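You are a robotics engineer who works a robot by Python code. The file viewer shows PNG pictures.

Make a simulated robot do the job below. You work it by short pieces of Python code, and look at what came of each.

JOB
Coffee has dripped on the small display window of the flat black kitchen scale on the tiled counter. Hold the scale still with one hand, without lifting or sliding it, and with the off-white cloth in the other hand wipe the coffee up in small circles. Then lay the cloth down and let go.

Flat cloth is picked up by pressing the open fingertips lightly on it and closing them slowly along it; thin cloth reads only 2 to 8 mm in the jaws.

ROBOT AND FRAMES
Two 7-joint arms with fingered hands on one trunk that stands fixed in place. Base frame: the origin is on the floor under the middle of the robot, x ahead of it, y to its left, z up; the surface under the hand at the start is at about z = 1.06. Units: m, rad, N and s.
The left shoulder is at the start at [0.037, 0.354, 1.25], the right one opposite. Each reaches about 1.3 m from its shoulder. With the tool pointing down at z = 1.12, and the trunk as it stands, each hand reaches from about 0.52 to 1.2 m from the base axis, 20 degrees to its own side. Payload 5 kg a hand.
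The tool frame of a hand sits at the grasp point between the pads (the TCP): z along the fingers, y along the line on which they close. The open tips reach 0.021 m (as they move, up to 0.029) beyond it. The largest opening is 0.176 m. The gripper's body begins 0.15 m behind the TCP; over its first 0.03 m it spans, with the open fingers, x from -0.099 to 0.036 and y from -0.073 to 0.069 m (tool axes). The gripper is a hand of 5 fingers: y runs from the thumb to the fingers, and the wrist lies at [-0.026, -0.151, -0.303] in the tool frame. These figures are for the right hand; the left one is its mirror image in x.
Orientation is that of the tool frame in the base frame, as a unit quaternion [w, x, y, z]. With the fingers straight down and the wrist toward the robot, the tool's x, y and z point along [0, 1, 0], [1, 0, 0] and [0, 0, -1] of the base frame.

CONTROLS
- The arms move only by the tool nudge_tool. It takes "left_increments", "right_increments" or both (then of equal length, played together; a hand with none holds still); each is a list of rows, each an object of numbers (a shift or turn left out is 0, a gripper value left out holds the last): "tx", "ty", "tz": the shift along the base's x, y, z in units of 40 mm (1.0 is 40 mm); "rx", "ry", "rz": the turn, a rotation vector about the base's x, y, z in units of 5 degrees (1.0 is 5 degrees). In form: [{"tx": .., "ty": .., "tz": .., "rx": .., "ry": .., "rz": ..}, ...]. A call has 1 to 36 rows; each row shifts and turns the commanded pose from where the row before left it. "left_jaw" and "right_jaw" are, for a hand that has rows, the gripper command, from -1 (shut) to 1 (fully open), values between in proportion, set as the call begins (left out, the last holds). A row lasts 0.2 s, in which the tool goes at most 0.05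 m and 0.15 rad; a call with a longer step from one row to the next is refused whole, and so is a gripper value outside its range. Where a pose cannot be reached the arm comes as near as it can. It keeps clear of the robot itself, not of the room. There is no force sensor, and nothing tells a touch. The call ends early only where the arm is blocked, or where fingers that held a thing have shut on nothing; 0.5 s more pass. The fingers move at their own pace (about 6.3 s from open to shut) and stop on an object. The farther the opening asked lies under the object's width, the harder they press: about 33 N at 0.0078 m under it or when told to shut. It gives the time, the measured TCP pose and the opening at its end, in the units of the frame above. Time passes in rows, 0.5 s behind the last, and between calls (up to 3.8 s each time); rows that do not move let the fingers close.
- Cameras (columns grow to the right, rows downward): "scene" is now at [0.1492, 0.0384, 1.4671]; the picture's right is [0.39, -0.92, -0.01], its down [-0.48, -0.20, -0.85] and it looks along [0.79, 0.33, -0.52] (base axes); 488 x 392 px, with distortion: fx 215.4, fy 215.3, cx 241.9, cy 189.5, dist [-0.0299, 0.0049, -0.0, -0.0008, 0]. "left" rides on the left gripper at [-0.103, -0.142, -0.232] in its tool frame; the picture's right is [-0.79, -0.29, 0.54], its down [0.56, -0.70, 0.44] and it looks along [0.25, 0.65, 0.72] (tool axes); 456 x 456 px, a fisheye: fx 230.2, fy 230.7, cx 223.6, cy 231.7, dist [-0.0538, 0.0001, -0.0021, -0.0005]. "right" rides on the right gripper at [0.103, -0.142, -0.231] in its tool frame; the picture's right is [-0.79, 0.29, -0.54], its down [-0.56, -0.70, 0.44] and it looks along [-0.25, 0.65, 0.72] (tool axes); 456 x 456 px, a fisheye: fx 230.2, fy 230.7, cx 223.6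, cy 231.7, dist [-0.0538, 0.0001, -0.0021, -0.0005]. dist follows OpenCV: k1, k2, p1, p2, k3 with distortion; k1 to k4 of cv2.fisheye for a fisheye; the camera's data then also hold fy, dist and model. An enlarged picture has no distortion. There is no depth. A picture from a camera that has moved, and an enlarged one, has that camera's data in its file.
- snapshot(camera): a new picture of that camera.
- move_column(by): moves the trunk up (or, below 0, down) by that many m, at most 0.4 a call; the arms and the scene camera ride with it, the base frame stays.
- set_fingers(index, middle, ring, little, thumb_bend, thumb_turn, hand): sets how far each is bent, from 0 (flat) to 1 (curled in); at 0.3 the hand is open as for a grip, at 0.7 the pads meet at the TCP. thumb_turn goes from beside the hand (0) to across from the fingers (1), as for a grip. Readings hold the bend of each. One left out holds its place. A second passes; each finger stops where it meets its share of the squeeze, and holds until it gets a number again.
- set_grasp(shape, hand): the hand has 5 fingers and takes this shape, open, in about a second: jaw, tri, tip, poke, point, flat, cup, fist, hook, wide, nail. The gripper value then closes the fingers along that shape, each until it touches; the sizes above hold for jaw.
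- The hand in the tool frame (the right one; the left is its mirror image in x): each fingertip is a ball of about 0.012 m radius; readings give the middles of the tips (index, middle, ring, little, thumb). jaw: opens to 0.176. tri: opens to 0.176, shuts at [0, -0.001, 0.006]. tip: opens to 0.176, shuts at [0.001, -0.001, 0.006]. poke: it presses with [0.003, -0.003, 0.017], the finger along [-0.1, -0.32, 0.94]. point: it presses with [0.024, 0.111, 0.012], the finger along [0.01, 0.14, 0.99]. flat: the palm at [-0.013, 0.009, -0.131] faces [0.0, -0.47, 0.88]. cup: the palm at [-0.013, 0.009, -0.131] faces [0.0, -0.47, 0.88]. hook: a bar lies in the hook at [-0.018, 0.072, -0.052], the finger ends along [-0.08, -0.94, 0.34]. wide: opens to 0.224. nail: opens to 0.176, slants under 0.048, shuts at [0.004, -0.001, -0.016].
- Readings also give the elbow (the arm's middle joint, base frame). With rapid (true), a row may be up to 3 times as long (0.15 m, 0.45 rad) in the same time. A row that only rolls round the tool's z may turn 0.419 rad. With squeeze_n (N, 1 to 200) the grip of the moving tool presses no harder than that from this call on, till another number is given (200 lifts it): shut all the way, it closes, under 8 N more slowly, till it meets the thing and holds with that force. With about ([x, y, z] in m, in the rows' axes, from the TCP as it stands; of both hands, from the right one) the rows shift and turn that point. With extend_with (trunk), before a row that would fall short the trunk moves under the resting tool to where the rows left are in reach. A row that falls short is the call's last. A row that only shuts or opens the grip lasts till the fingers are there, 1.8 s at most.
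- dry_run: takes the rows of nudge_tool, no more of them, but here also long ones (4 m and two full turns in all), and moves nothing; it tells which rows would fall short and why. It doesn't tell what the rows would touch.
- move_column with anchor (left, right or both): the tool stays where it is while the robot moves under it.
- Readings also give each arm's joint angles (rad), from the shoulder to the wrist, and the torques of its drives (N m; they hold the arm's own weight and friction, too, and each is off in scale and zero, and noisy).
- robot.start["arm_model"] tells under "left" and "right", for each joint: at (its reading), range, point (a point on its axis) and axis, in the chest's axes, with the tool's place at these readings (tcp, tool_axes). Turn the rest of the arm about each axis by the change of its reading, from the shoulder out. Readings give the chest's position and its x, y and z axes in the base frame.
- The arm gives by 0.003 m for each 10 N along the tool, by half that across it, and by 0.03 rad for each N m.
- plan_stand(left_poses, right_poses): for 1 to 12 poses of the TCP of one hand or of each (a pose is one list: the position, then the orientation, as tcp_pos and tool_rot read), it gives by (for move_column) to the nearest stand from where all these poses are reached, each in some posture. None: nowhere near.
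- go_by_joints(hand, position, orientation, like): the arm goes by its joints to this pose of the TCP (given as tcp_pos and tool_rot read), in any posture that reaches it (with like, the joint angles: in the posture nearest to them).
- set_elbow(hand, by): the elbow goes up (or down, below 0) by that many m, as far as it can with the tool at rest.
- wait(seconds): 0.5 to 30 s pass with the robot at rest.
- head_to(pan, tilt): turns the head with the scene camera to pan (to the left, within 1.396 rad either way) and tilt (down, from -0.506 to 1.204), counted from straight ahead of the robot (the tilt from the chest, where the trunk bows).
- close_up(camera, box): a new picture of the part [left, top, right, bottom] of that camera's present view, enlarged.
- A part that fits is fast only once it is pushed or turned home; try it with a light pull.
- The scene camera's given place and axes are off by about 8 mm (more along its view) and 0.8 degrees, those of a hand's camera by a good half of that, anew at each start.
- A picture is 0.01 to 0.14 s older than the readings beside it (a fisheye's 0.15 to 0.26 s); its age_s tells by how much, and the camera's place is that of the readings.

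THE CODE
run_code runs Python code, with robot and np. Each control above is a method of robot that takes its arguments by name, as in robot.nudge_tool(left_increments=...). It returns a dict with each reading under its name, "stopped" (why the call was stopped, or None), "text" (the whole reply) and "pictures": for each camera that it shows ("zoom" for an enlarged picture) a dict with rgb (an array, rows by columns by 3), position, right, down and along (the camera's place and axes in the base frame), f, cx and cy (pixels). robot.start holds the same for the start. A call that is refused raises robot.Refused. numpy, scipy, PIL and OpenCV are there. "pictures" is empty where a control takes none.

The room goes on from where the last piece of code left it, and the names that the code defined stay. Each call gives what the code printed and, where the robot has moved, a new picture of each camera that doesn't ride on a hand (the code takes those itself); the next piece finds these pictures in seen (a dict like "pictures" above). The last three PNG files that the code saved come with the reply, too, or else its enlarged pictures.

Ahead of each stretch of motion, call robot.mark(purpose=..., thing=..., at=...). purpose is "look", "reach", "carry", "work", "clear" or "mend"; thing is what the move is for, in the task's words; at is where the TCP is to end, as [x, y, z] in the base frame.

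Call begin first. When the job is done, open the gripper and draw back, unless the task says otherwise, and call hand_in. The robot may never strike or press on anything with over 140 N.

Request:
begin()

```text
The code runs in /workdir/runs/start0.
time_s: 0.0
left_tcp_pos: [0.5873, 0.5537, 1.2848]
left_tool_rot: [-0.002, 0.706, 0.708, 0.001]
left_opening: 0.1758
left_shape: jaw
left_bend: [0.3, 0.3, 0.3, 0.3, 0.3, 0.97]
left_fingertips: [[-0.0108, 0.0994, 0.0063], [0.0193, 0.0992, 0.007], [0.0482, 0.1009, -0.0002], [0.0749, 0.0976, -0.0318], [-0.0005, -0.1011, 0.0035]]
left_joint angles: [1.358, 1.15, -0.339, 2.059, 1.41, -2.019, 0.653]
left_joint torques: [40.05, 11.05, 20.51, -4.37, -3.76, 3.84, 0.14]
left_elbow: [0.2499, 0.8051, 1.225]
right_tcp_pos: [0.7644, 0.027, 1.2848]
right_tool_rot: [-0.001, 0.708, 0.706, 0.001]
right_opening: 0.1757
right_shape: jaw
right_bend: [0.3, 0.3, 0.3, 0.3, 0.3, 0.97]
right_fingertips: [[0.0106, 0.0996, 0.006], [-0.0182, 0.0996, 0.0069], [-0.0481, 0.102, 0.0004], [-0.0749, 0.0979, -0.0316], [0.0, -0.1012, 0.0041]]
right_joint angles: [1.724, 0.073, -0.929, 1.531, 0.894, -2.039, 1.098]
right_joint torques: [66.81, -8.26, 27.75, 3.94, -3.99, 2.48, 0.56]
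right_elbow: [0.5333, -0.3621, 1.3141]
trunk travel left (down, up): [-0.409, 0.392]
chest position: [0.0348, 0.0009, 1.2509]
chest axes: [[0.9968, -0.0004, -0.0801], [0.0004, 1.0, -0.0001], [0.0801, 0.0001, 0.9968]]
head pan, tilt: [0.396, 0.536]
at 0 s; pictures: scene
```

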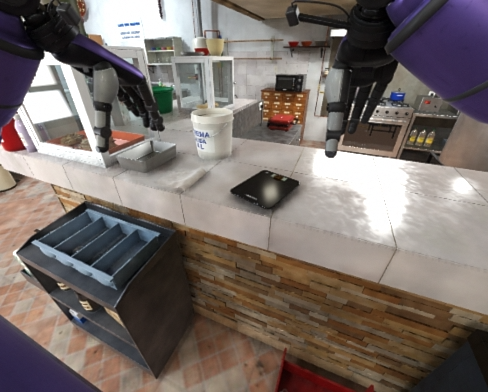

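```python
from PIL import Image
import cv2, json
print(robot.start.keys())
P0=robot.start['pictures']['scene']
print({k:v for k,v in P0.items() if k!='rgb'})
z1=robot.close_up(camera='scene',box=[215,150,315,230])
z2=robot.close_up(camera='scene',box=[105,110,245,222])
for n,z in (('z1',z1),('z2',z2)):
    p=z['pictures']['zoom']; print({k:v for k,v in p.items() if k!='rgb'}, p['rgb'].shape)
    Image.fromarray(p['rgb']).save(n+'.png')
print(json.dumps(robot.start['arm_model']))
```

```text
dict_keys(['stopped', 'text', 'time_s', 'left_tcp_pos', 'left_tool_rot', 'left_opening', 'left_shape', 'left_bend', 'left_fingertips', 'left_joint angles', 'left_joint torques', 'left_elbow', 'right_tcp_pos', 'right_tool_rot', 'right_opening', 'right_shape', 'right_bend', 'right_fingertips', 'right_joint angles', 'right_joint torques', 'right_elbow', 'trunk travel left (down, up)', 'chest position', 'chest axes', 'head pan, tilt', 'pictures', 'arm_model'])
{'position': array([0.1492, 0.0384, 1.4671]), 'right': array([ 0.3856, -0.9226, -0.0055]), 'down': array([-0.4836, -0.1971, -0.8528]), 'along': array([ 0.7857,  0.3315, -0.5222]), 'f': 215.4, 'cx': 241.9, 'cy': 189.5, 'fy': 215.3, 'dist': array([-0.0299,  0.0049, -0.    , -0.0008,  0.    ]), 'model': 'radial', 'age_s': 0.025}
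{'position': array([0.1492, 0.0384, 1.4671]), 'right': array([ 0.3856, -0.9226, -0.0055]), 'down': array([-0.4836, -0.1971, -0.8528]), 'along': array([ 0.7857,  0.3315, -0.5222]), 'f': 1046.8, 'cx': 130.7, 'cy': 193.4, 'age_s': 0.025} (392, 488, 3)
{'position': array([0.1492, 0.0384, 1.4671]), 'right': array([ 0.3856, -0.9226, -0.0055]), 'down': array([-0.4836, -0.1971, -0.8528]), 'along': array([ 0.7857,  0.3315, -0.5222]), 'f': 740.7, 'cx': 477.0, 'cy': 278.0, 'age_s': 0.025} (392, 488, 3)
{"left": {"at": [1.35839, 1.15, -0.33947, 2.06001, 1.40953, -2.01847, 0.65188], "range": [[-1.15192, 2.96706], [-0.40143, 2.56563], [-2.56563, 2.56563], [0.03491, 2.51327], [-2.86234, 2.86234], [-2.00713, 2.00713], [-3.00197, 3.00197]], "point": [[0.0019, 0.2682, -0.0005], [0.0019, 0.354, -0.0005], [0.0619, 0.4907, -0.0125], [0.2196, 0.8046, -0.0088], [0.2761, 0.7509, 0.1217], [0.3509, 0.5789, 0.3727], [0.3879, 0.579, 0.332]], "axis": [[0.0, -1.0, -0.0001], [0.1967, -0.0001, 0.9805], [-0.4005, -0.9128, 0.0802], [0.7784, -0.3851, -0.4958], [-0.2385, 0.5491, -0.801], [-0.4481, -0.794, -0.4109], [-0.6734, -0.0025, 0.7393]], "slides": [false, false, false, false, false, false, false], "tcp": [0.5291, 0.5535, 0.0852], "tool_axes": [[-0.0006, 1.0, 0.0029], [0.9957, 0.0003, 0.0929], [0.0929, 0.0029, -0.9957]]}, "right": {"at": [1.72369, 0.074, -0.92764, 1.53153, 0.89396, -2.03889, 1.09711], "range": [[-1.15192, 2.96706], [-0.40143, 2.56563], [-2.56563, 2.56563], [0.03491, 2.51327], [-2.86234, 2.86234], [-2.00713, 2.00713], [-3.00197, 3.00197]], "point": [[0.002, -0.2685, -0.0006], [0.002, -0.3543, -0.0006], [0.1492, -0.3654, 0.0243], [0.4913, -0.3619, 0.1044], [0.5271, -0.2486, 0.1992], [0.5262, 0.0003, 0.3895], [0.5633, 0.0002, 0.3489]], "axis": [[0.0, -1.0, -0.0001], [0.1665, 0.0001, -0.986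], [0.9833, -0.074, 0.166], [-0.1769, -0.5981, 0.7816], [-0.0028, 0.7944, 0.6073], [0.6564, -0.4567, 0.6005], [0.6745, -0.0011, -0.7382]], "slides": [false, false, false, false, false, false, false], "tcp": [0.7049, 0.0262, 0.1024], "tool_axes": [[0.0012, 1.0, -0.0005], [0.9955, -0.0011, 0.0944], [0.0944, -0.0006, -0.9955]]}}
at 0 s; pictures: z1.png, z2.png
```

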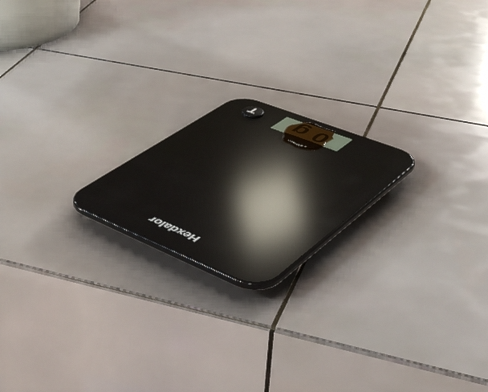

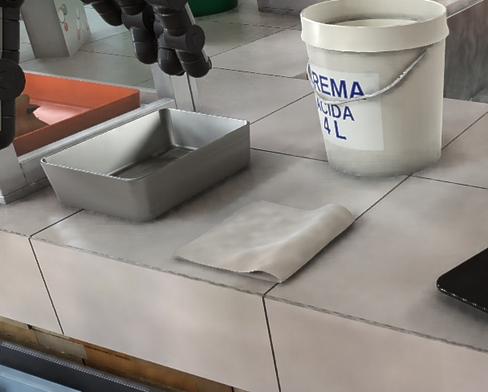

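```python
L0=robot.snapshot(camera='left')['pictures']['left']
R0=robot.snapshot(camera='right')['pictures']['right']
for n,p in (('L0',L0),('R0',R0)):
    print({k:v for k,v in p.items() if k!='rgb'})
    Image.fromarray(p['rgb']).resize((912,912),Image.LANCZOS).save(n+'.png')
z3=robot.close_up(camera='scene',box=[255,160,305,200])['pictures']['zoom']
Image.fromarray(z3['rgb']).resize((976,784),Image.LANCZOS).save('z3.png')
```

```text
{'position': array([0.4453, 0.4504, 1.5164]), 'right': array([-0.2885, -0.7893, -0.5421]), 'down': array([-0.703 ,  0.559 , -0.4398]), 'along': array([ 0.6501,  0.2542, -0.7161]), 'f': 230.2, 'cx': 223.6, 'cy': 231.7, 'fy': 230.7, 'dist': array([-0.0538,  0.0001, -0.0021, -0.0005]), 'model': 'fisheye', 'age_s': 0.212}
{'position': array([0.6226, 0.1287, 1.5154]), 'right': array([ 0.2856, -0.7913,  0.5406]), 'down': array([-0.7038, -0.5561, -0.442 ]), 'along': array([ 0.6504, -0.2543, -0.7157]), 'f': 230.2, 'cx': 223.6, 'cy': 231.7, 'fy': 230.7, 'dist': array([-0.0538,  0.0001, -0.0021, -0.0005]), 'model': 'fisheye', 'age_s': 0.2}
at 0 s; pictures: L0.png, R0.png, z3.png
```

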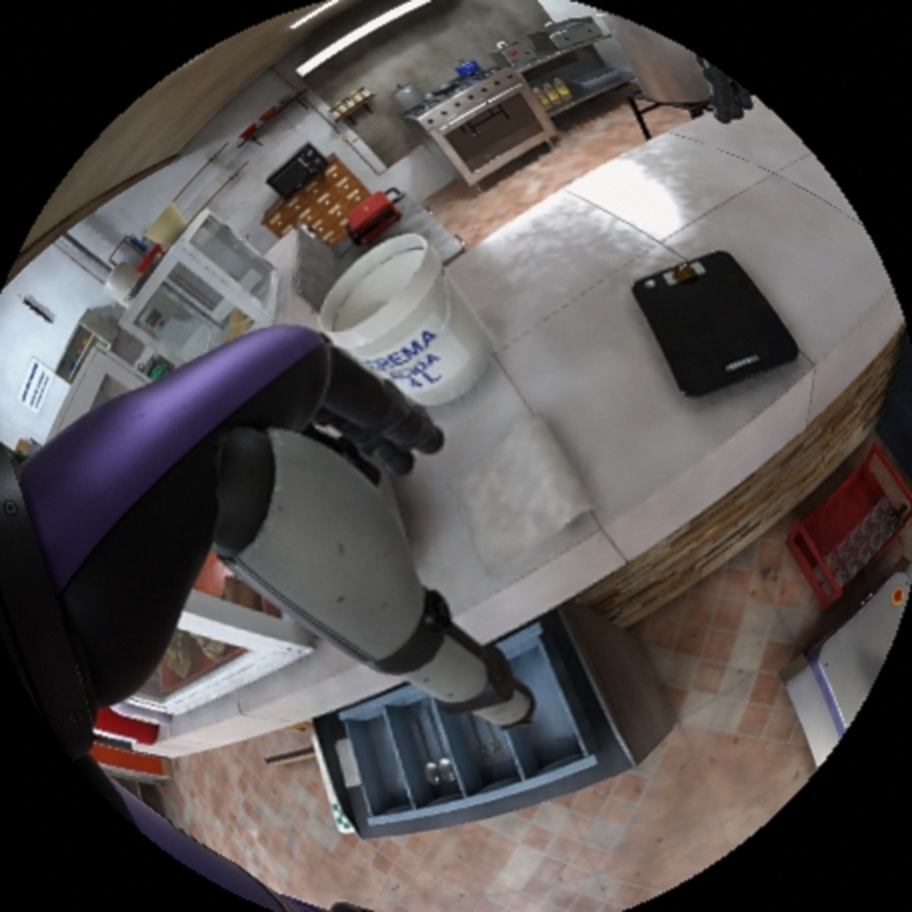

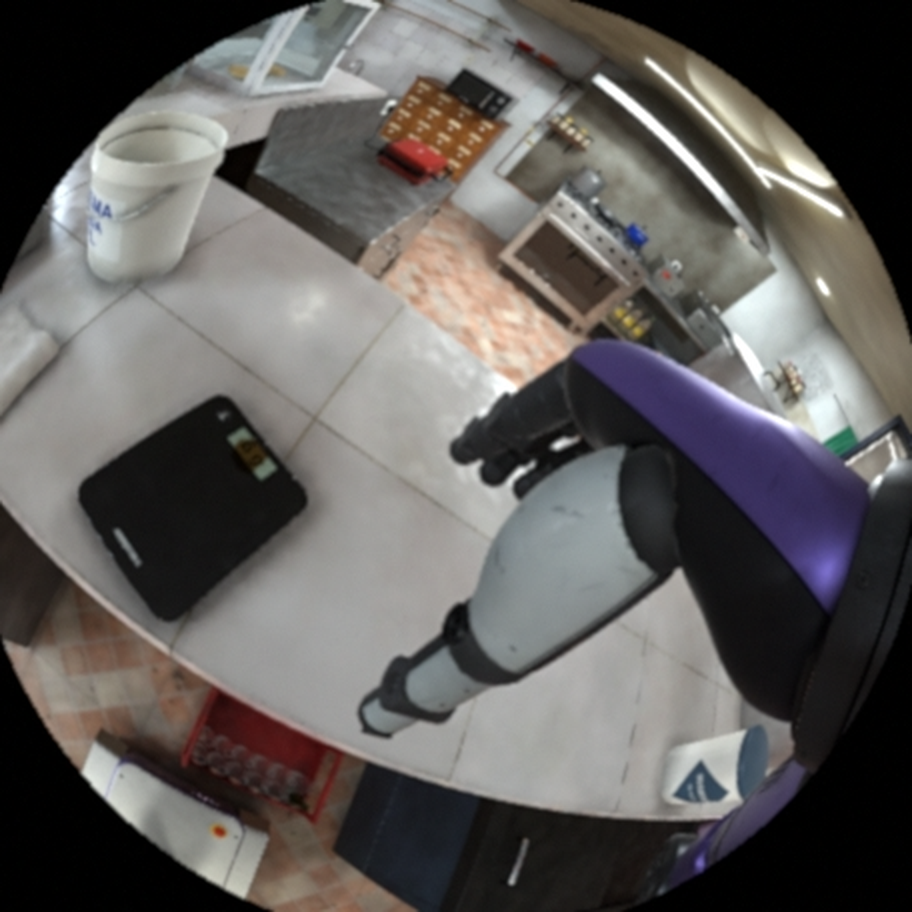

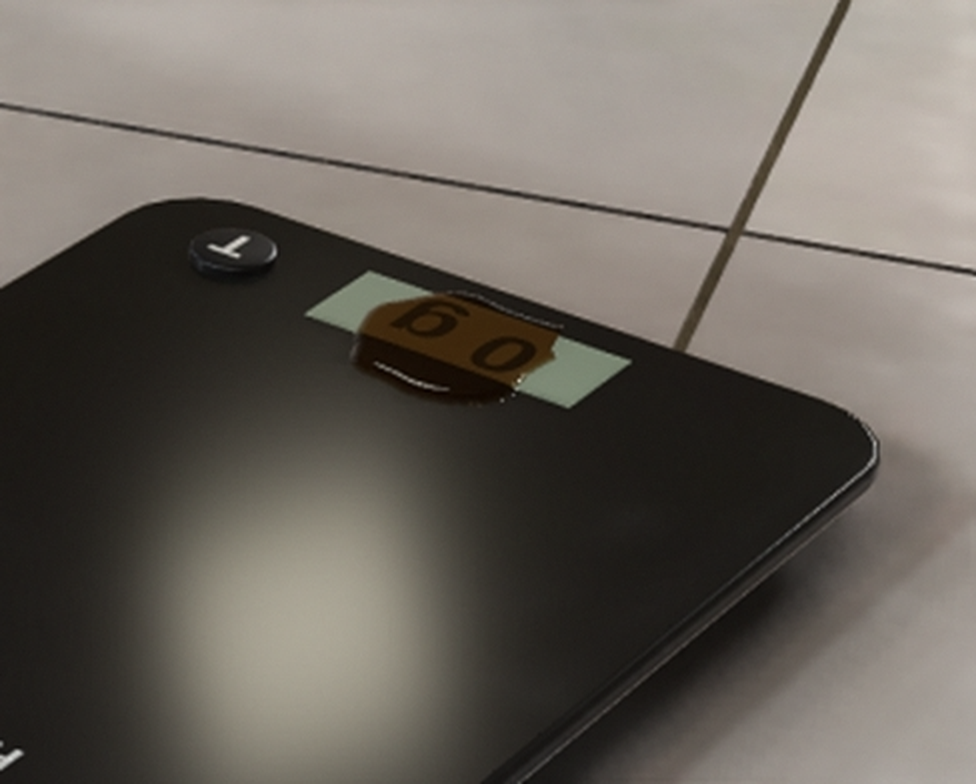

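```python
def zoom(cam,box,name=None,s=2):
    p=robot.close_up(camera=cam,box=box)['pictures']['zoom']
    if name:
        h,w=p['rgb'].shape[:2]
        Image.fromarray(p['rgb']).resize((w*s,h*s),Image.LANCZOS).save(name+'.png')
    return p
zR=zoom('right',[25,180,175,330],'zR')
zL=zoom('left',[300,105,415,220],'zL')
zS=zoom('scene',[215,150,315,230],'zS')
for p in (zR,zL,zS): print({k:v for k,v in p.items() if k!='rgb'},p['rgb'].shape)
```

```text
{'position': array([0.6226, 0.1287, 1.5154]), 'right': array([ 0.2856, -0.7913,  0.5406]), 'down': array([-0.7038, -0.5561, -0.442 ]), 'along': array([ 0.6504, -0.2543, -0.7157]), 'f': 363.9, 'cx': 534.3, 'cy': 158.1, 'age_s': 0.2} (456, 456, 3)
{'position': array([0.4453, 0.4504, 1.5164]), 'right': array([-0.2885, -0.7893, -0.5421]), 'down': array([-0.703 ,  0.559 , -0.4398]), 'along': array([ 0.6501,  0.2542, -0.7161]), 'f': 392.6, 'cx': -136.4, 'cy': 433.9, 'age_s': 0.212} (456, 456, 3)
{'position': array([0.1492, 0.0384, 1.4671]), 'right': array([ 0.3856, -0.9226, -0.0055]), 'down': array([-0.4836, -0.1971, -0.8528]), 'along': array([ 0.7857,  0.3315, -0.5222]), 'f': 1046.8, 'cx': 130.7, 'cy': 193.4, 'age_s': 0.025} (392, 488, 3)
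at 0 s; pictures: zR.png, zL.png, zS.png
```

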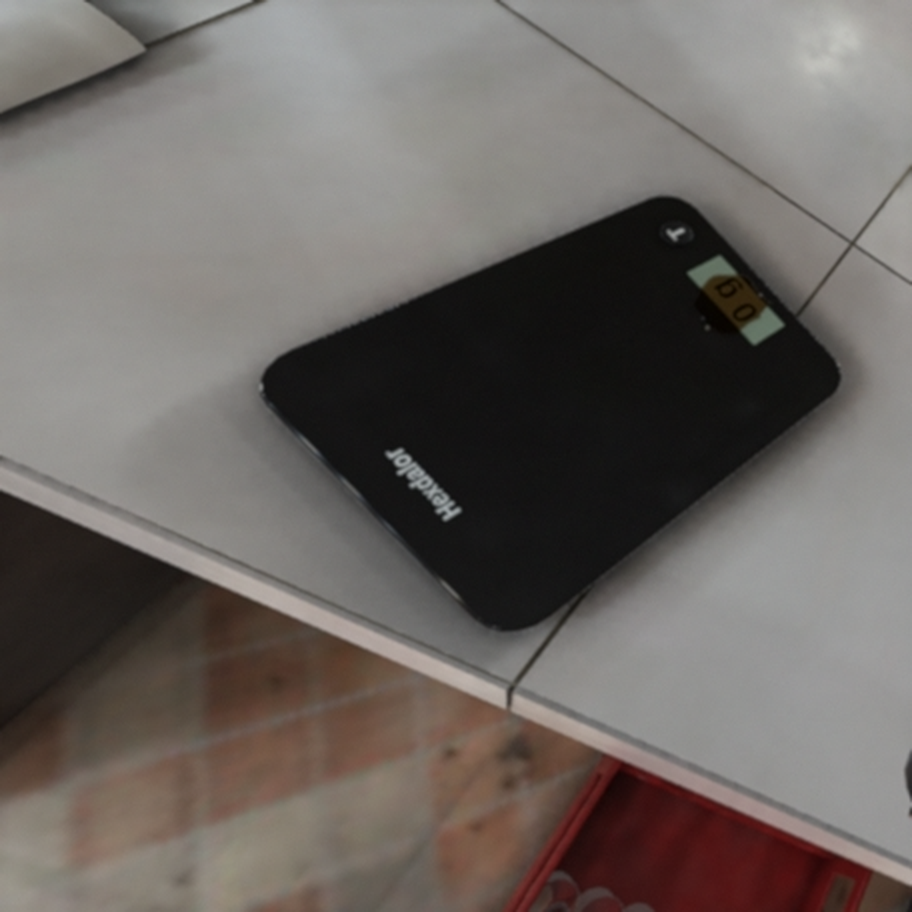

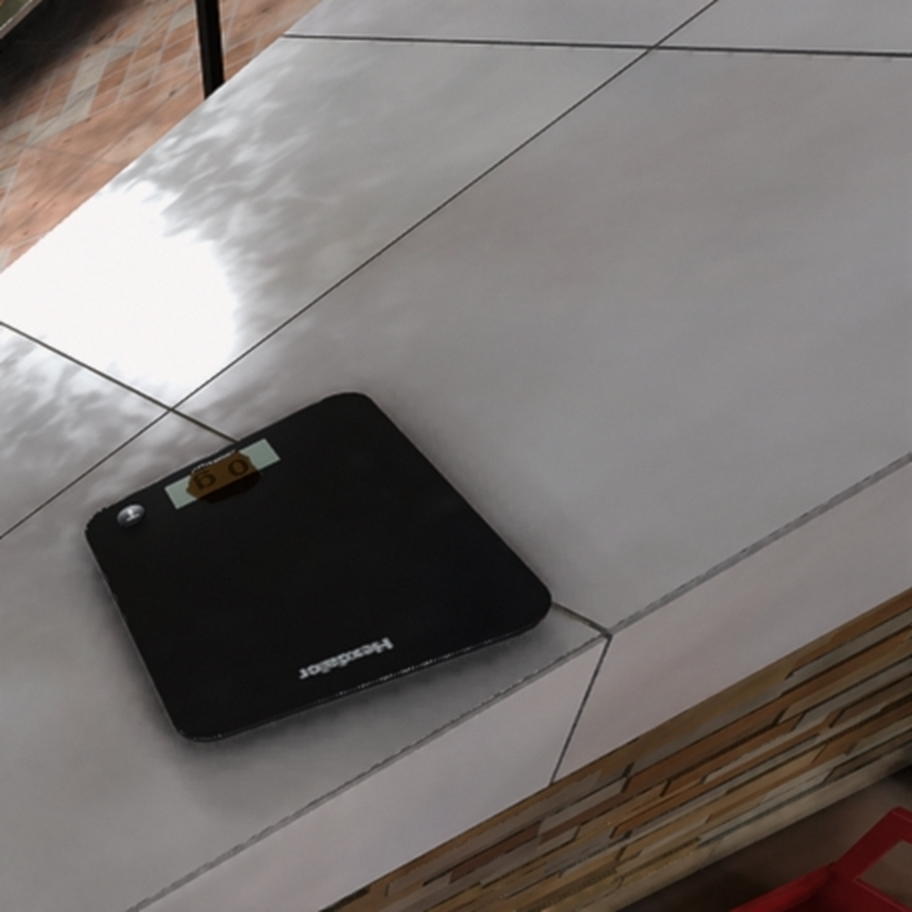

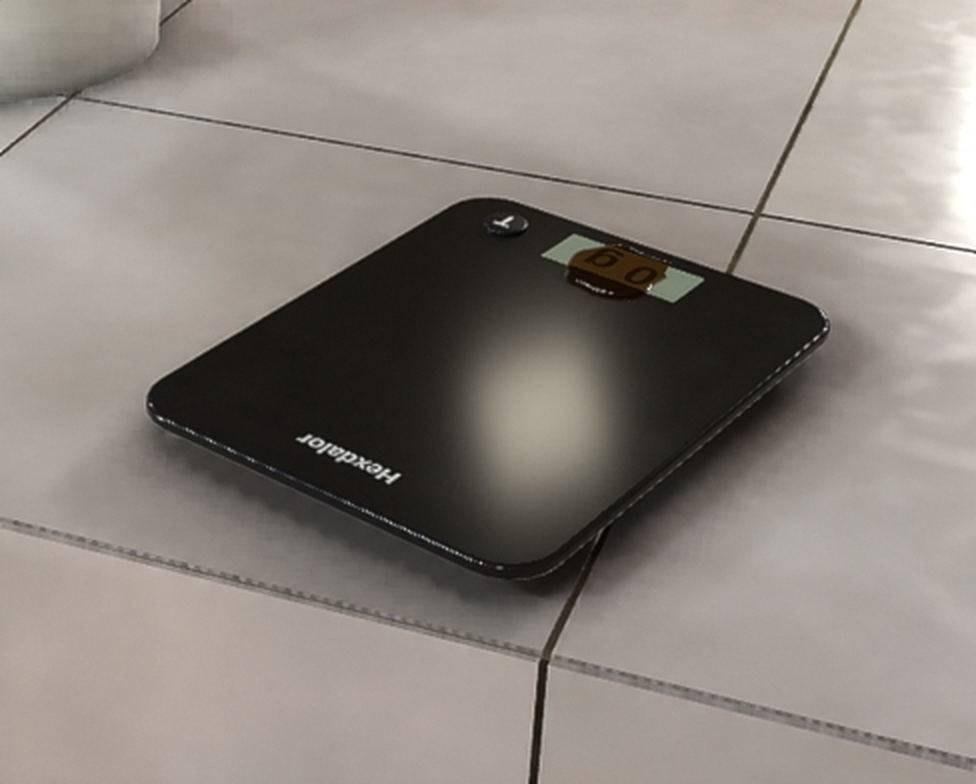

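```python
from scipy.spatial.transform import Rotation as Rot
def ray(p,uv,s=1):
    u=(uv[0]+0.5)/s-0.5; v=(uv[1]+0.5)/s-0.5
    fy=p.get('fy',p['f'])
    K=np.array([[p['f'],0,p['cx']],[0,fy,p['cy']],[0,0,1]])
    if p.get('model')=='fisheye':
        x,y=cv2.fisheye.undistortPoints(np.array([[[u,v]]],float),K,np.array(p['dist'],float)).ravel()
    elif p.get('model')=='radial':
        x,y=cv2.undistortPoints(np.array([[[u,v]]],float),K,np.array(p['dist'],float)).ravel()
    else:
        x=(u-p['cx'])/p['f']; y=(v-p['cy'])/fy
    d=x*np.array(p['right'])+y*np.array(p['down'])+np.array(p['along'])
    return np.array(p['position']),d/np.linalg.norm(d)
def proj(p,X,s=1):
    X=np.atleast_2d(X)-np.array(p['position'])
    c=np.stack([X@p['right'],X@p['down'],X@p['along']],1)
    fy=p.get('fy',p['f'])
    K=np.array([[p['f'],0,p['cx']],[0,fy,p['cy']],[0,0,1]])
    if p.get('model')=='fisheye':
        uv=cv2.fisheye.projectPoints(c[None],np.zeros(3),np.zeros(3),K,np.array(p['dist'],float))[0][0]
    elif p.get('model')=='radial':
        uv=cv2.projectPoints(c,np.zeros(3),np.zeros(3),K,np.array(p['dist'],float))[0][:,0]
    else:
        uv=np.stack([c[:,0]/c[:,2]*p['f']+p['cx'],c[:,1]/c[:,2]*fy+p['cy']],1)
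    return (uv+0.5)*s-0.5
def tri(rays):
    A=np.zeros((3,3));b=np.zeros(3)
    for o,d in rays:
        M=np.eye(3)-np.outer(d,d);A+=M;b+=M@o
    X=np.linalg.solve(A,b)
    return X,[np.linalg.norm(np.cross(X-o,d)) for o,d in rays]
def onz(r,z):
    o,d=r; return o+d*(z-o[2])/d[2]
np.set_printoptions(precision=4,suppress=True,linewidth=160)
pts={'dispFL':[(720,255),(164,488),(573,235)],'dispNL':[(687,274),(177,509),(541,256)],
'dispFR':[(785,324),(267,438),(705,279)],'dispNR':[(756,346),(280,458),(674,303)],
'T':[(676,233),(131,515),(505,221)],
'tileX':[(852,242),(172,409),(757,214)],'tileEdge':[(511,686),(610,635),(546,655)],
'logoH':[(456,515),(388,644),(394,477)]}
for k,v in pts.items():
    rs=[ray(p,uv,2) for p,uv in zip((zR,zL,zS),v)]
    X,e=tri(rs); print(k,X,np.array(e),'RL',tri(rs[:2])[0],'RS',tri([rs[0],rs[2]])[0],'LS',tri(rs[1:])[0])
cL=zoom('left',[215,190,325,300],'cL')
cS=zoom('scene',[148,155,218,211],'cS')
cR=zoom('right',[0,120,90,210],'cR')
```

```text
dispFL [0.8857 0.2096 1.0847] [0.0017 0.0041 0.005 ] RL [0.8852 0.208  1.0883] RS [0.889  0.2116 1.0789] LS [0.884  0.2106 1.0859]
dispNL [0.8624 0.2163 1.0848] [0.0018 0.0038 0.0046] RL [0.8623 0.2147 1.0878] RS [0.8644 0.2179 1.0801] LS [0.8611 0.2174 1.0859]
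dispFR [0.8666 0.1525 1.0861] [0.0016 0.0035 0.005 ] RL [0.8661 0.1513 1.0899] RS [0.8707 0.1542 1.08  ] LS [0.8639 0.1536 1.0875]
dispNR [0.845  0.1592 1.0852] [0.0021 0.0041 0.0051] RL [0.8449 0.1577 1.0886] RS [0.8467 0.1603 1.0805] LS [0.8438 0.1605 1.0862]
T [0.8806 0.2366 1.0877] [0.0019 0.0038 0.0047] RL [0.8806 0.2349 1.0905] RS [0.8833 0.2385 1.0826] LS [0.8791 0.2377 1.089 ]
tileX [0.9646 0.1506 1.0688] [0.0011 0.0041 0.0049] RL [0.9629 0.1499 1.0735] RS [0.9692 0.152  1.0625] LS [0.9633 0.1514 1.0695]
tileEdge [0.646  0.152  1.0656] [0.0013 0.0025 0.003 ] RL [0.6464 0.1515 1.0689] RS [0.6472 0.1534 1.0617] LS [0.6442 0.1522 1.0669]
logoH [0.6947 0.2175 1.0837] [0.0018 0.0026 0.0041] RL [0.6956 0.2157 1.0853] RS [0.6956 0.2191 1.08  ] LS [0.6928 0.2186 1.0854]
at 0 s; pictures: cL.png, cS.png, cR.png
```

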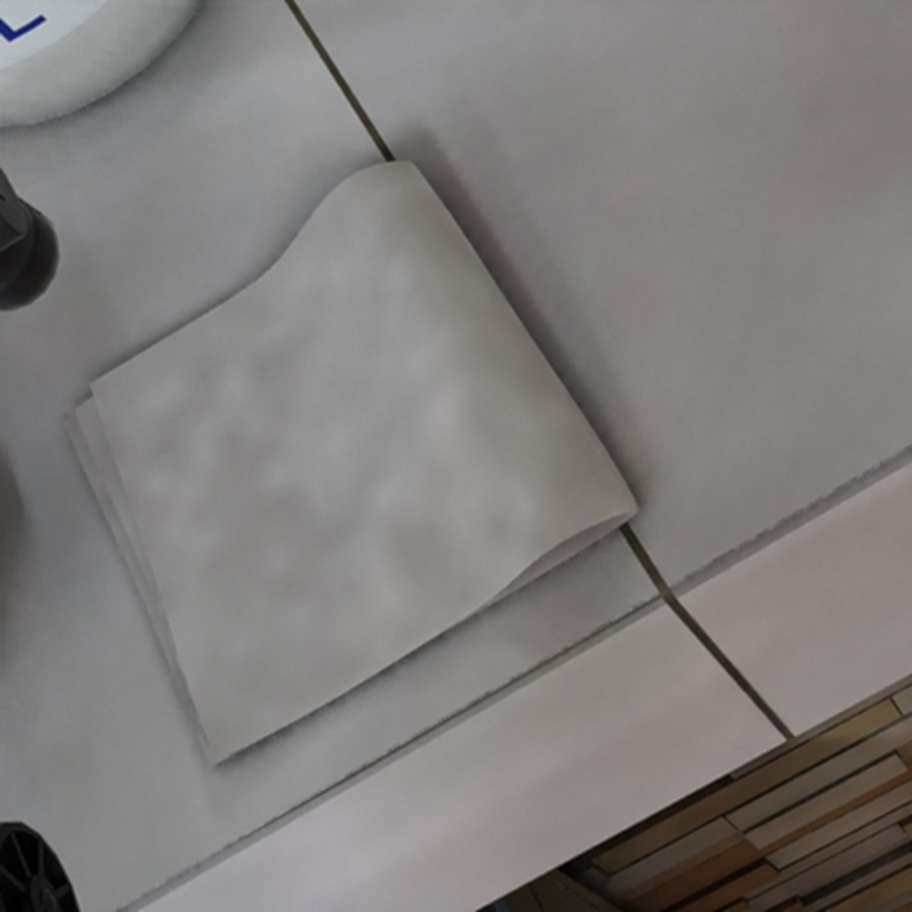

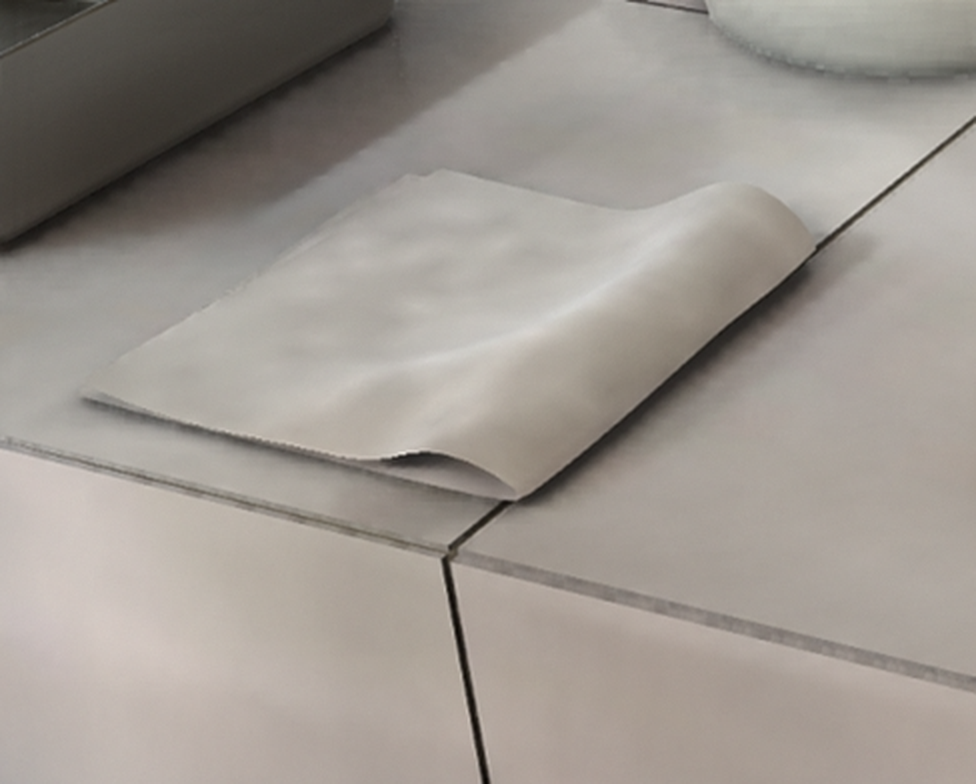

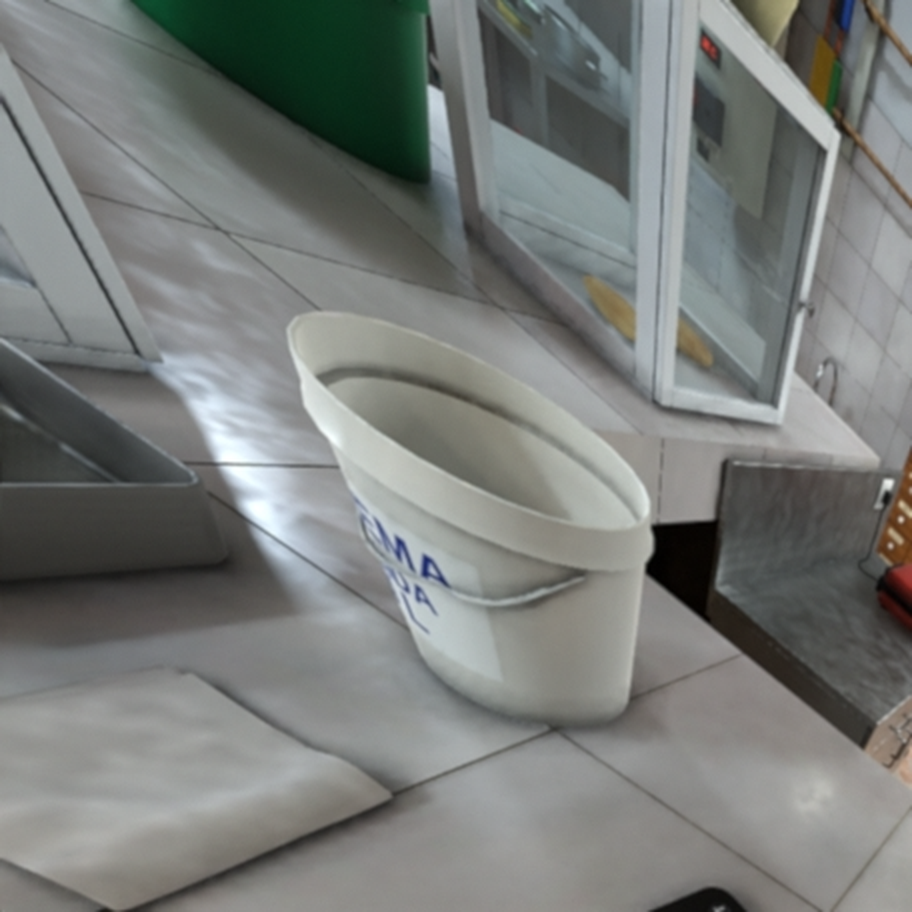

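```python
cp={'NR':[(cL,(635,511)),(cS,(521,497)),(cR,(119,909))],
'FR':[(cL,(411,163)),(cS,(817,247)),(cR,(392,796))],
'FLtop':[(cL,(91,384)),(cS,(441,170)),(cR,(189,672))],
'NL':[(cL,(216,763)),(cS,(80,396))],
'tileEdge2':[(cL,(667,594)),(cS,(449,551))],
'tileX2':[(cR,(556,728)),(zS,(73,95))]}
for k,v in cp.items():
    X,e=tri([ray(p,uv,2) for p,uv in v]); print(k,X,np.array(e))
def topdown(p,z,xr,yr,res=0.001):
    xs=np.arange(xr[1],xr[0],-res); ys=np.arange(yr[1],yr[0],-res)
    Y,X=np.meshgrid(ys,xs)
    W=np.stack([X.ravel(),Y.ravel(),np.full(X.size,z)],1)
    uv=proj(p,W).astype(np.float32)
    im=cv2.remap(np.ascontiguousarray(p['rgb']),uv[:,0].reshape(X.shape),uv[:,1].reshape(X.shape),cv2.INTER_CUBIC)
    return im
def grid(im,xr,yr,res,step=0.05):
    im=im.copy()
    for x in np.arange(np.ceil(xr[0]/step)*step,xr[1],step):
        r=int(round((xr[1]-x)/res)); im[r:r+1,::4]=(0,255,255); cv2.putText(im,'%.2f'%x,(0,r-2),0,0.35,(255,0,0))
    for y in np.arange(np.ceil(yr[0]/step)*step,yr[1],step):
        c=int(round((yr[1]-y)/res)); im[::4,c:c+1]=(0,255,255); cv2.putText(im,'%.2f'%y,(c+1,10),0,0.35,(255,0,0))
    return im
wS=zoom('scene',[100,100,320,276])
xr=(0.6,1.15);yr=(0.0,1.0)
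Image.fromarray(grid(topdown(wS,1.066,xr,yr),xr,yr,0.001)).save('tS.png')
Image.fromarray(grid(topdown(L0,1.066,xr,yr),xr,yr,0.001)).save('tL.png')
Image.fromarray(grid(topdown(cR,1.066,xr,yr),xr,yr,0.001)).save('tR.png')
```

```text
NR [0.674  0.4752 1.0665] [0.0035 0.0041 0.0009]
FR [0.8194 0.4729 1.071 ] [0.0049 0.0048 0.0012]
FLtop [0.8221 0.6085 1.0704] [0.0044 0.005  0.0006]
NL [0.6746 0.6198 1.0648] [0.0044 0.0044]
tileEdge2 [0.6486 0.4798 1.0641] [0.0037 0.0037]
tileX2 [0.9791 0.4844 1.0578] [0.0026 0.0026]
at 0 s; pictures: tS.png, tL.png, tR.png
```

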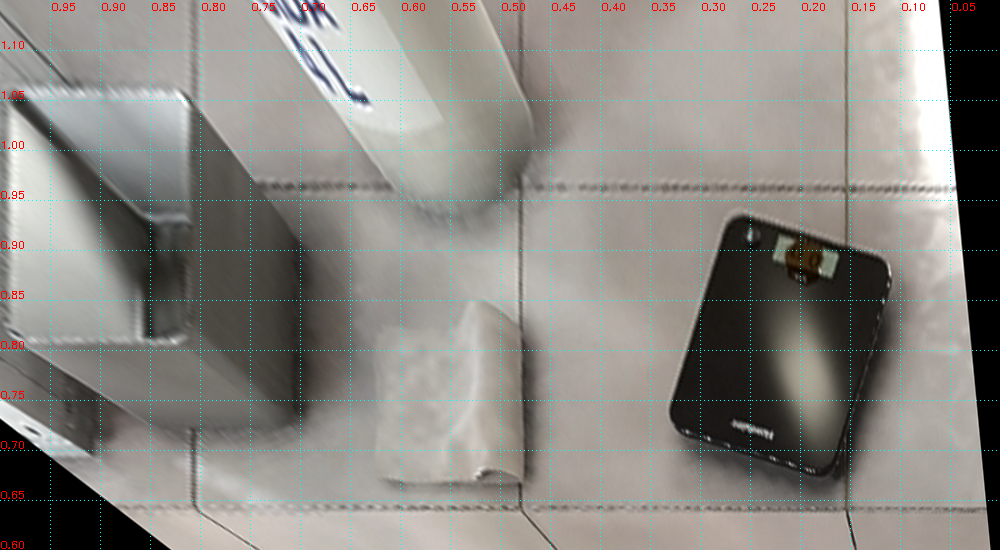

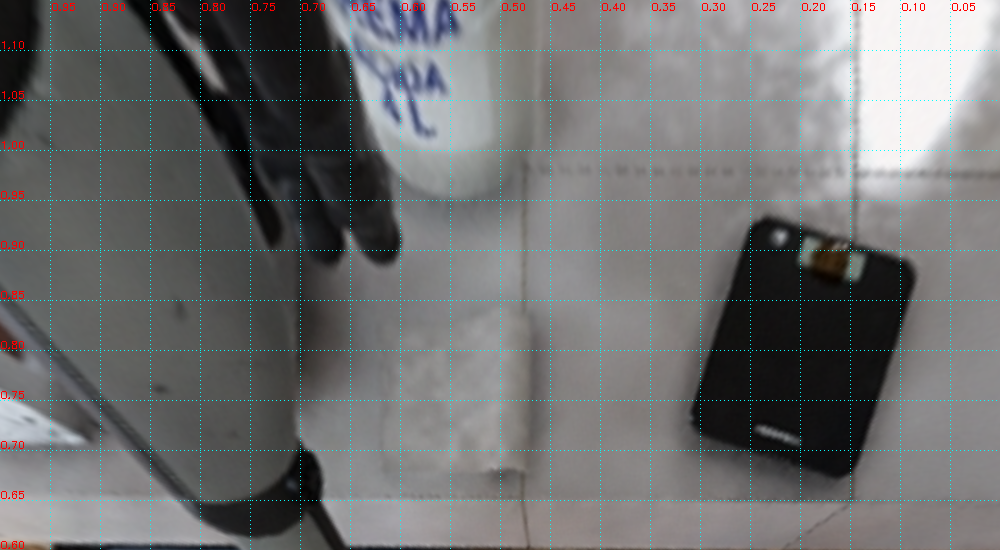

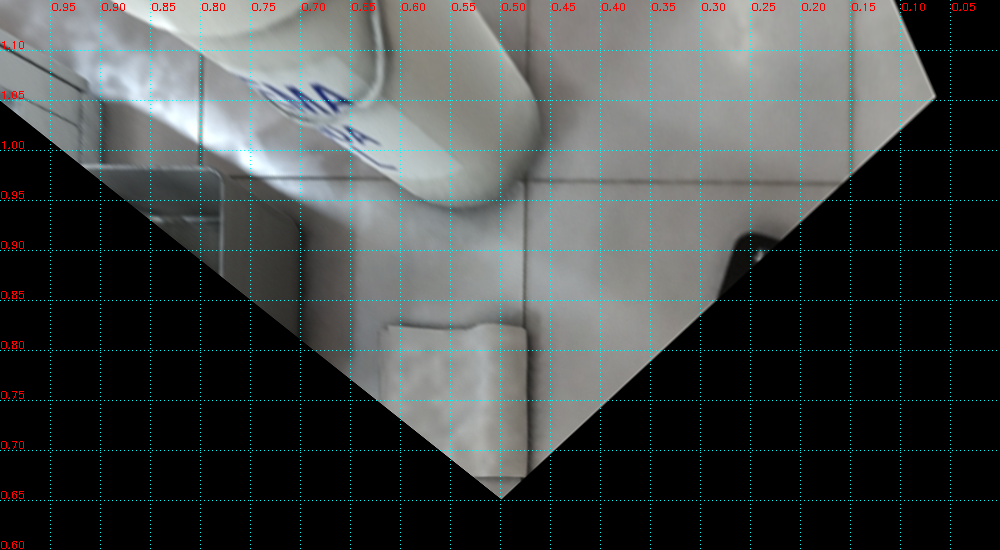

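```python
from scipy.optimize import least_squares
obs=[]
for k,v in pts.items():
    for c,p,uv in zip('RLS',(zR,zL,zS),v): obs.append((k,c,p,uv,2))
def camname(p):
    return {0.1492:'S',0.4453:'L',0.6226:'R'}[round(float(p['position'][0]),4)]
for k,v in cp.items():
    for p,uv in v: obs.append((k,camname(p),p,uv,2))
def corr(p,d):
    q=dict(p); B=np.stack([p['right'],p['down'],p['along']],1)
    B2=B@Rot.from_rotvec(d[3:]).as_matrix()
    q['position']=np.array(p['position'])+B@d[:3]
    q['right'],q['down'],q['along']=B2.T
    return q
def BA(obs,planes,extra=None):
    names=sorted({o[0] for o in obs})
    X0=[tri([ray(o[2],o[3],o[4]) for o in obs if o[0]==n])[0] for n in names]
    x0=np.r_[np.zeros(18),np.ravel(X0)]
    def un(x): return {c:x[6*i:6*i+6] for i,c in enumerate('RLS')},{n:x[18+3*i:21+3*i] for i,n in enumerate(names)}
    def f(x):
        D,X=un(x); r=[]
        for n,c,p,uv,s in obs:
            o,d=ray(corr(p,D[c]),uv,s); v=X[n]-o
            r+=list(np.cross(v/np.linalg.norm(v),d)/0.0012)
        for c in 'RLS':
            sp,sr=(0.006,0.009) if c=='S' else (0.003,0.005)
            r+=list(D[c][:3]/sp)+list(D[c][3:]/sr)
        for pl in planes:
            zs=np.array([X[n][2] for n in pl]); r+=list((zs-zs.mean())/0.0005)
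        if extra: r+=extra(D,X)
        return np.array(r)
    s=least_squares(f,x0); D,X=un(s.x)
    cov=np.linalg.inv(s.jac.T@s.jac); sd=np.sqrt(np.diag(cov))
    print('cost',s.cost)
    for c in D: print(c,D[c])
    for i,n in enumerate(names): print(n,X[n],sd[18+3*i:21+3*i])
    return D,X
planes=[['dispFL','dispNL','dispFR','dispNR','logoH'],['tileX','tileX2','tileEdge','tileEdge2']]
D,X=BA(obs,planes)
a=zoom('left',[222,225,262,265],'a')
b=zoom('scene',[150,175,196,205],'b')
c=zoom('left',[262,235,308,281],'c')
```

```text
cost 12.222344643844032
R [ 0.0004 -0.0006 -0.0022  0.0005  0.0039 -0.0024]
L [ 0.0007  0.      0.0023 -0.0057  0.0006  0.001 ]
S [ 0.0018  0.0011 -0.0018  0.0022  0.0046  0.005 ]
FLtop [0.8221 0.6065 1.0708] [0.0049 0.0046 0.0054]
FR [0.8204 0.4721 1.0702] [0.0046 0.0034 0.0051]
NL [0.6749 0.6175 1.066 ] [0.0038 0.0047 0.0056]
NR [0.6743 0.474  1.0665] [0.0034 0.0033 0.0051]
T [0.8847 0.2353 1.0833] [0.0051 0.0027 0.005 ]
dispFL [0.8899 0.208  1.0803] [0.0051 0.0027 0.0049]
dispFR [0.8718 0.1503 1.0804] [0.0049 0.0029 0.0049]
dispNL [0.8662 0.2148 1.0803] [0.0048 0.0027 0.0049]
dispNR [0.849  0.1569 1.0803] [0.0047 0.0028 0.0049]
logoH [0.6963 0.2162 1.0804] [0.0033 0.0025 0.0048]
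tileEdge [0.6472 0.1506 1.0626] [0.0031 0.0026 0.005 ]
tileEdge2 [0.65   0.479  1.0627] [0.0032 0.0033 0.005 ]
tileX [0.9713 0.1484 1.0627] [0.0061 0.0031 0.0051]
tileX2 [0.976  0.4773 1.0628] [0.0062 0.004  0.0051]
at 0 s; pictures: a.png, b.png, c.png
```

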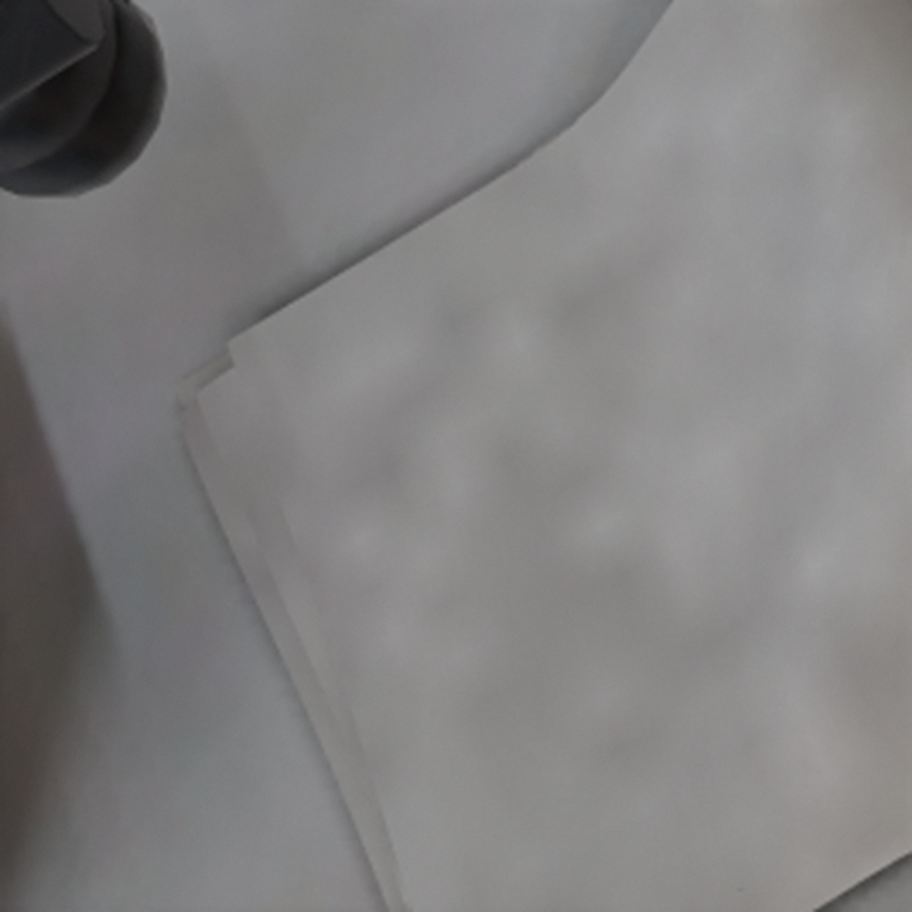

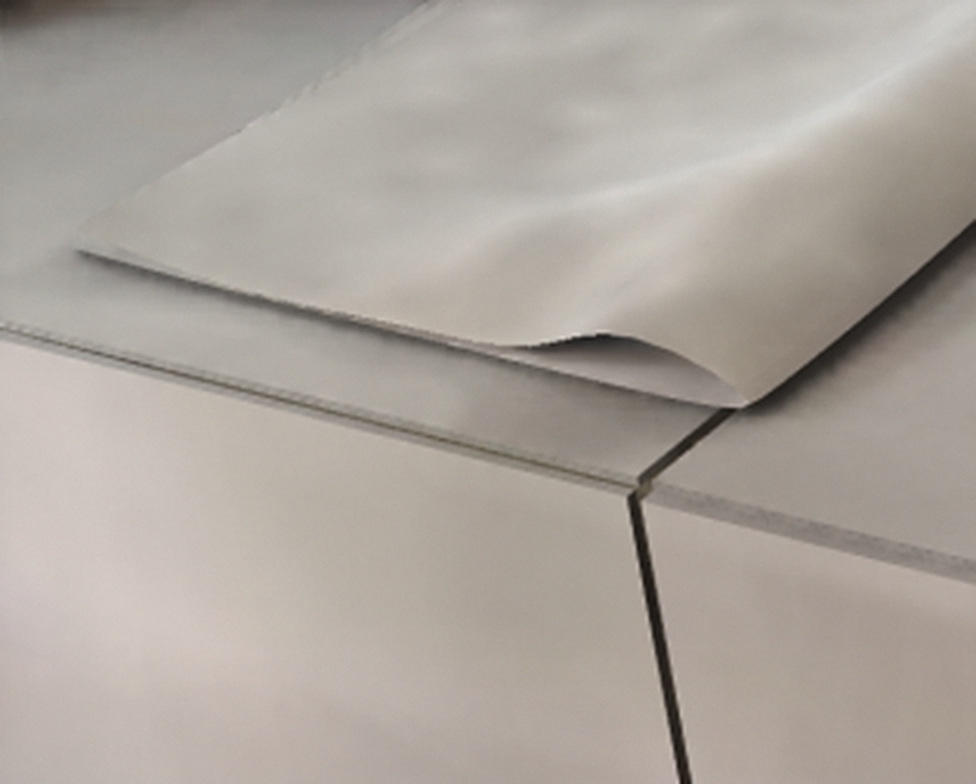

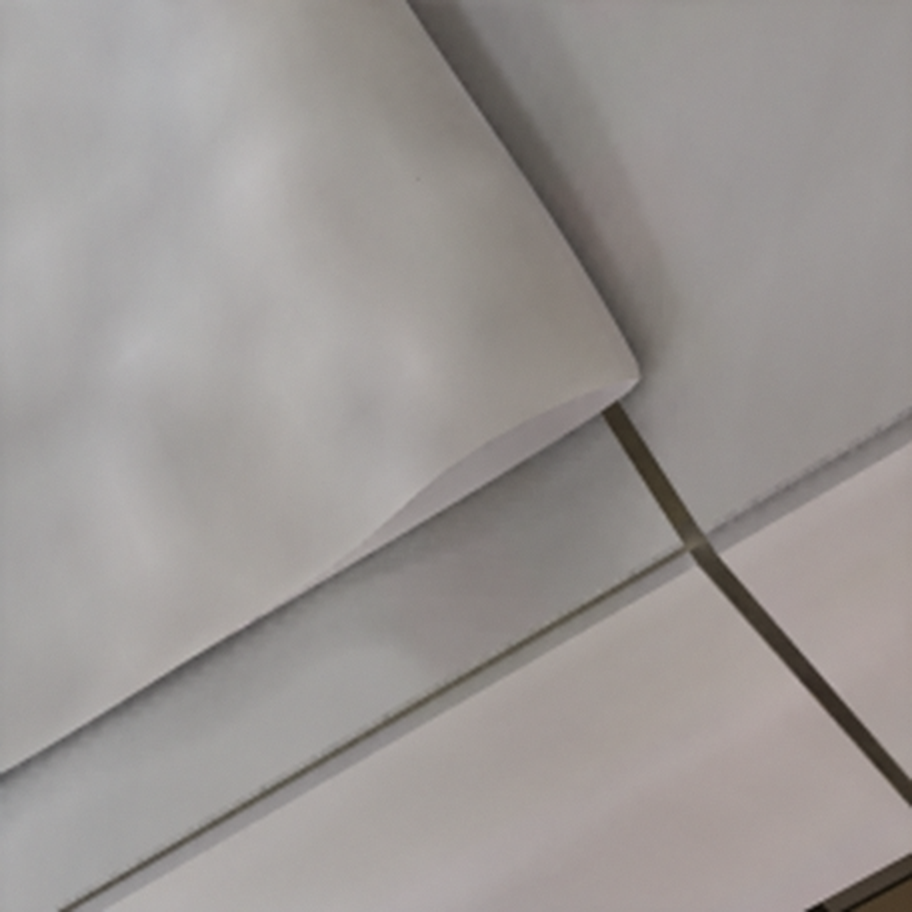

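```python
R0m=np.array([[0,1,0],[1,0,0],[0,0,-1.]]).T
def Ryaw(deg): return Rot.from_euler('z',deg,degrees=True)*Rot.from_matrix(R0m)
def q2R(q): return Rot.from_quat([q[1],q[2],q[3],q[0]])
def R2q(R):
    q=R.as_quat(); return [q[3],q[0],q[1],q[2]]
st=robot.start
cmd={h:[np.array(st[h+'_tcp_pos']),q2R(st[h+'_tool_rot'])] for h in ('left','right')}
def rows_from(h,poses):
    p,R=cmd[h]; rows=[]
    for p2,R2 in poses:
        d=(np.array(p2)-p)/0.04; r=np.degrees((R2*R.inv()).as_rotvec())/5
        rows.append(dict(tx=float(d[0]),ty=float(d[1]),tz=float(d[2]),rx=float(r[0]),ry=float(r[1]),rz=float(r[2])))
        p,R=np.array(p2),R2
    return rows
def ease(t): return 0.5-0.5*np.cos(np.pi*np.clip(t,0,1))
def bez(P,t):
    P=[np.array(p,float) for p in P]
    while len(P)>1: P=[(1-t)*a+t*b for a,b in zip(P[:-1],P[1:])]
    return P[0]
def curve(h,ctrl,R1,n,rot_end=1.0):
    p,R=cmd[h]; rv=(R1*R.inv()).as_rotvec()
    return [(bez([p]+list(ctrl),ease(i/n)),Rot.from_rotvec(rv*ease(i/n/rot_end))*R) for i in range(1,n+1)]
log=[]
def show(r,h):
    p=np.array(r[h+'_tcp_pos']);R=q2R(r[h+'_tool_rot'])
    print(h,'t',r['time_s'],'stopped',r['stopped'],'pos',p,'err',p-cmd[h][0],'roterr',(R*cmd[h][1].inv()).as_rotvec(),'open',r[h+'_opening'])
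    print(' bend',r[h+'_bend'],'q',r[h+'_joint angles'],'tau',r[h+'_joint torques'],'elbow',r[h+'_elbow'])
    print(' tips tool',r[h+'_fingertips']); print(' tips base',(p+R.apply(r[h+'_fingertips'])).round(4).tolist(),'chest',r['chest position'])
def go(h,poses,jaw=None,**kw):
    a={h+'_increments':rows_from(h,poses)}
    if jaw is not None: a[h+'_jaw']=jaw
    r=robot.nudge_tool(**a,**kw)
    cmd[h]=[np.array(poses[-1][0]),poses[-1][1]]
    log.append(r); show(r,h); return r
def dry(h,poses):
    print(robot.dry_run(**{h+'_increments':rows_from(h,poses)})['text'])
pre=np.array([0.730,0.529,1.125])
path=curve('left',[[0.70,0.535,1.27],[0.730,0.529,1.20],pre],Ryaw(-90),20,0.85)
dry('left',path)
dry('left',path+[([0.73,0.529,1.085],Ryaw(-90)),([0.75,0.48,1.24],Ryaw(-90)),([0.86,0.30,1.22],Ryaw(-95)),([0.865,0.18,1.10],Ryaw(-100))])
dry('right',[([0.70,0.02,1.2],Ryaw(50)),([0.655,0.03,1.055],Ryaw(70))])
```

```text
every row is in reach
left fingertips at the last pose, as now bent (base frame): [[0.717, 0.429, 1.119], [0.747, 0.429, 1.118], [0.776, 0.428, 1.125], [0.803, 0.431, 1.157], [0.729, 0.63, 1.121]]
every row is in reach
left fingertips at the last pose, as now bent (base frame): [[0.835, 0.084, 1.094], [0.865, 0.078, 1.093], [0.893, 0.072, 1.1], [0.92, 0.07, 1.132], [0.881, 0.279, 1.096]]
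every row is in reach
right fingertips at the last pose, as now bent (base frame): [[0.677, 0.127, 1.05], [0.705, 0.116, 1.049], [0.733, 0.107, 1.056], [0.757, 0.095, 1.088], [0.619, -0.066, 1.052]]
at 0 s; pictures: scene
```

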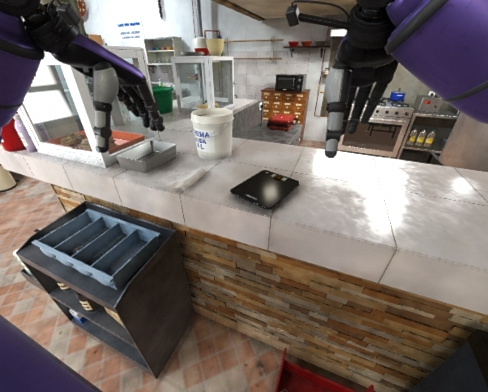

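```python
robot.mark(purpose='reach',thing='off-white cloth',at=[0.730,0.529,1.092])
r=go('left',path,jaw=2*0.066/0.176-1)
L1=robot.snapshot(camera='left')['pictures']['left']
Image.fromarray(L1['rgb']).resize((912,912),Image.LANCZOS).save('L1.png')
s1=zoom('scene',[145,140,225,204],'s1')
r1=zoom('right',[0,150,60,210],'r1')
```

```text
left t 5.2 stopped None pos [0.7286 0.5287 1.1246] err [-0.0014 -0.0003 -0.0004] roterr [ 0.    -0.002 -0.002] open 0.0643
 bend [0.55, 0.55, 0.55, 0.55, 0.56, 1.0] q [1.424, 0.974, -0.808, 1.363, 1.941, -1.838, -1.051] tau [60.38, 8.88, 28.29, 5.16, 3.58, 2.11, 0.01] elbow [0.3378, 0.7505, 1.208]
 tips tool [[-0.0097, 0.0457, 0.0073], [0.0196, 0.0446, 0.007], [0.0481, 0.0473, 0.0004], [0.0748, 0.0495, -0.0207], [-0.0006, -0.0467, 0.0052]]
 tips base [[0.7188, 0.483, 1.1173], [0.7481, 0.4841, 1.1176], [0.7766, 0.4813, 1.1243], [0.8033, 0.4791, 1.1454], [0.7281, 0.5754, 1.1194]] chest [0.0344, 0.0008, 1.2509]
at 5 s; pictures: scene, L1.png, s1.png, r1.png
```

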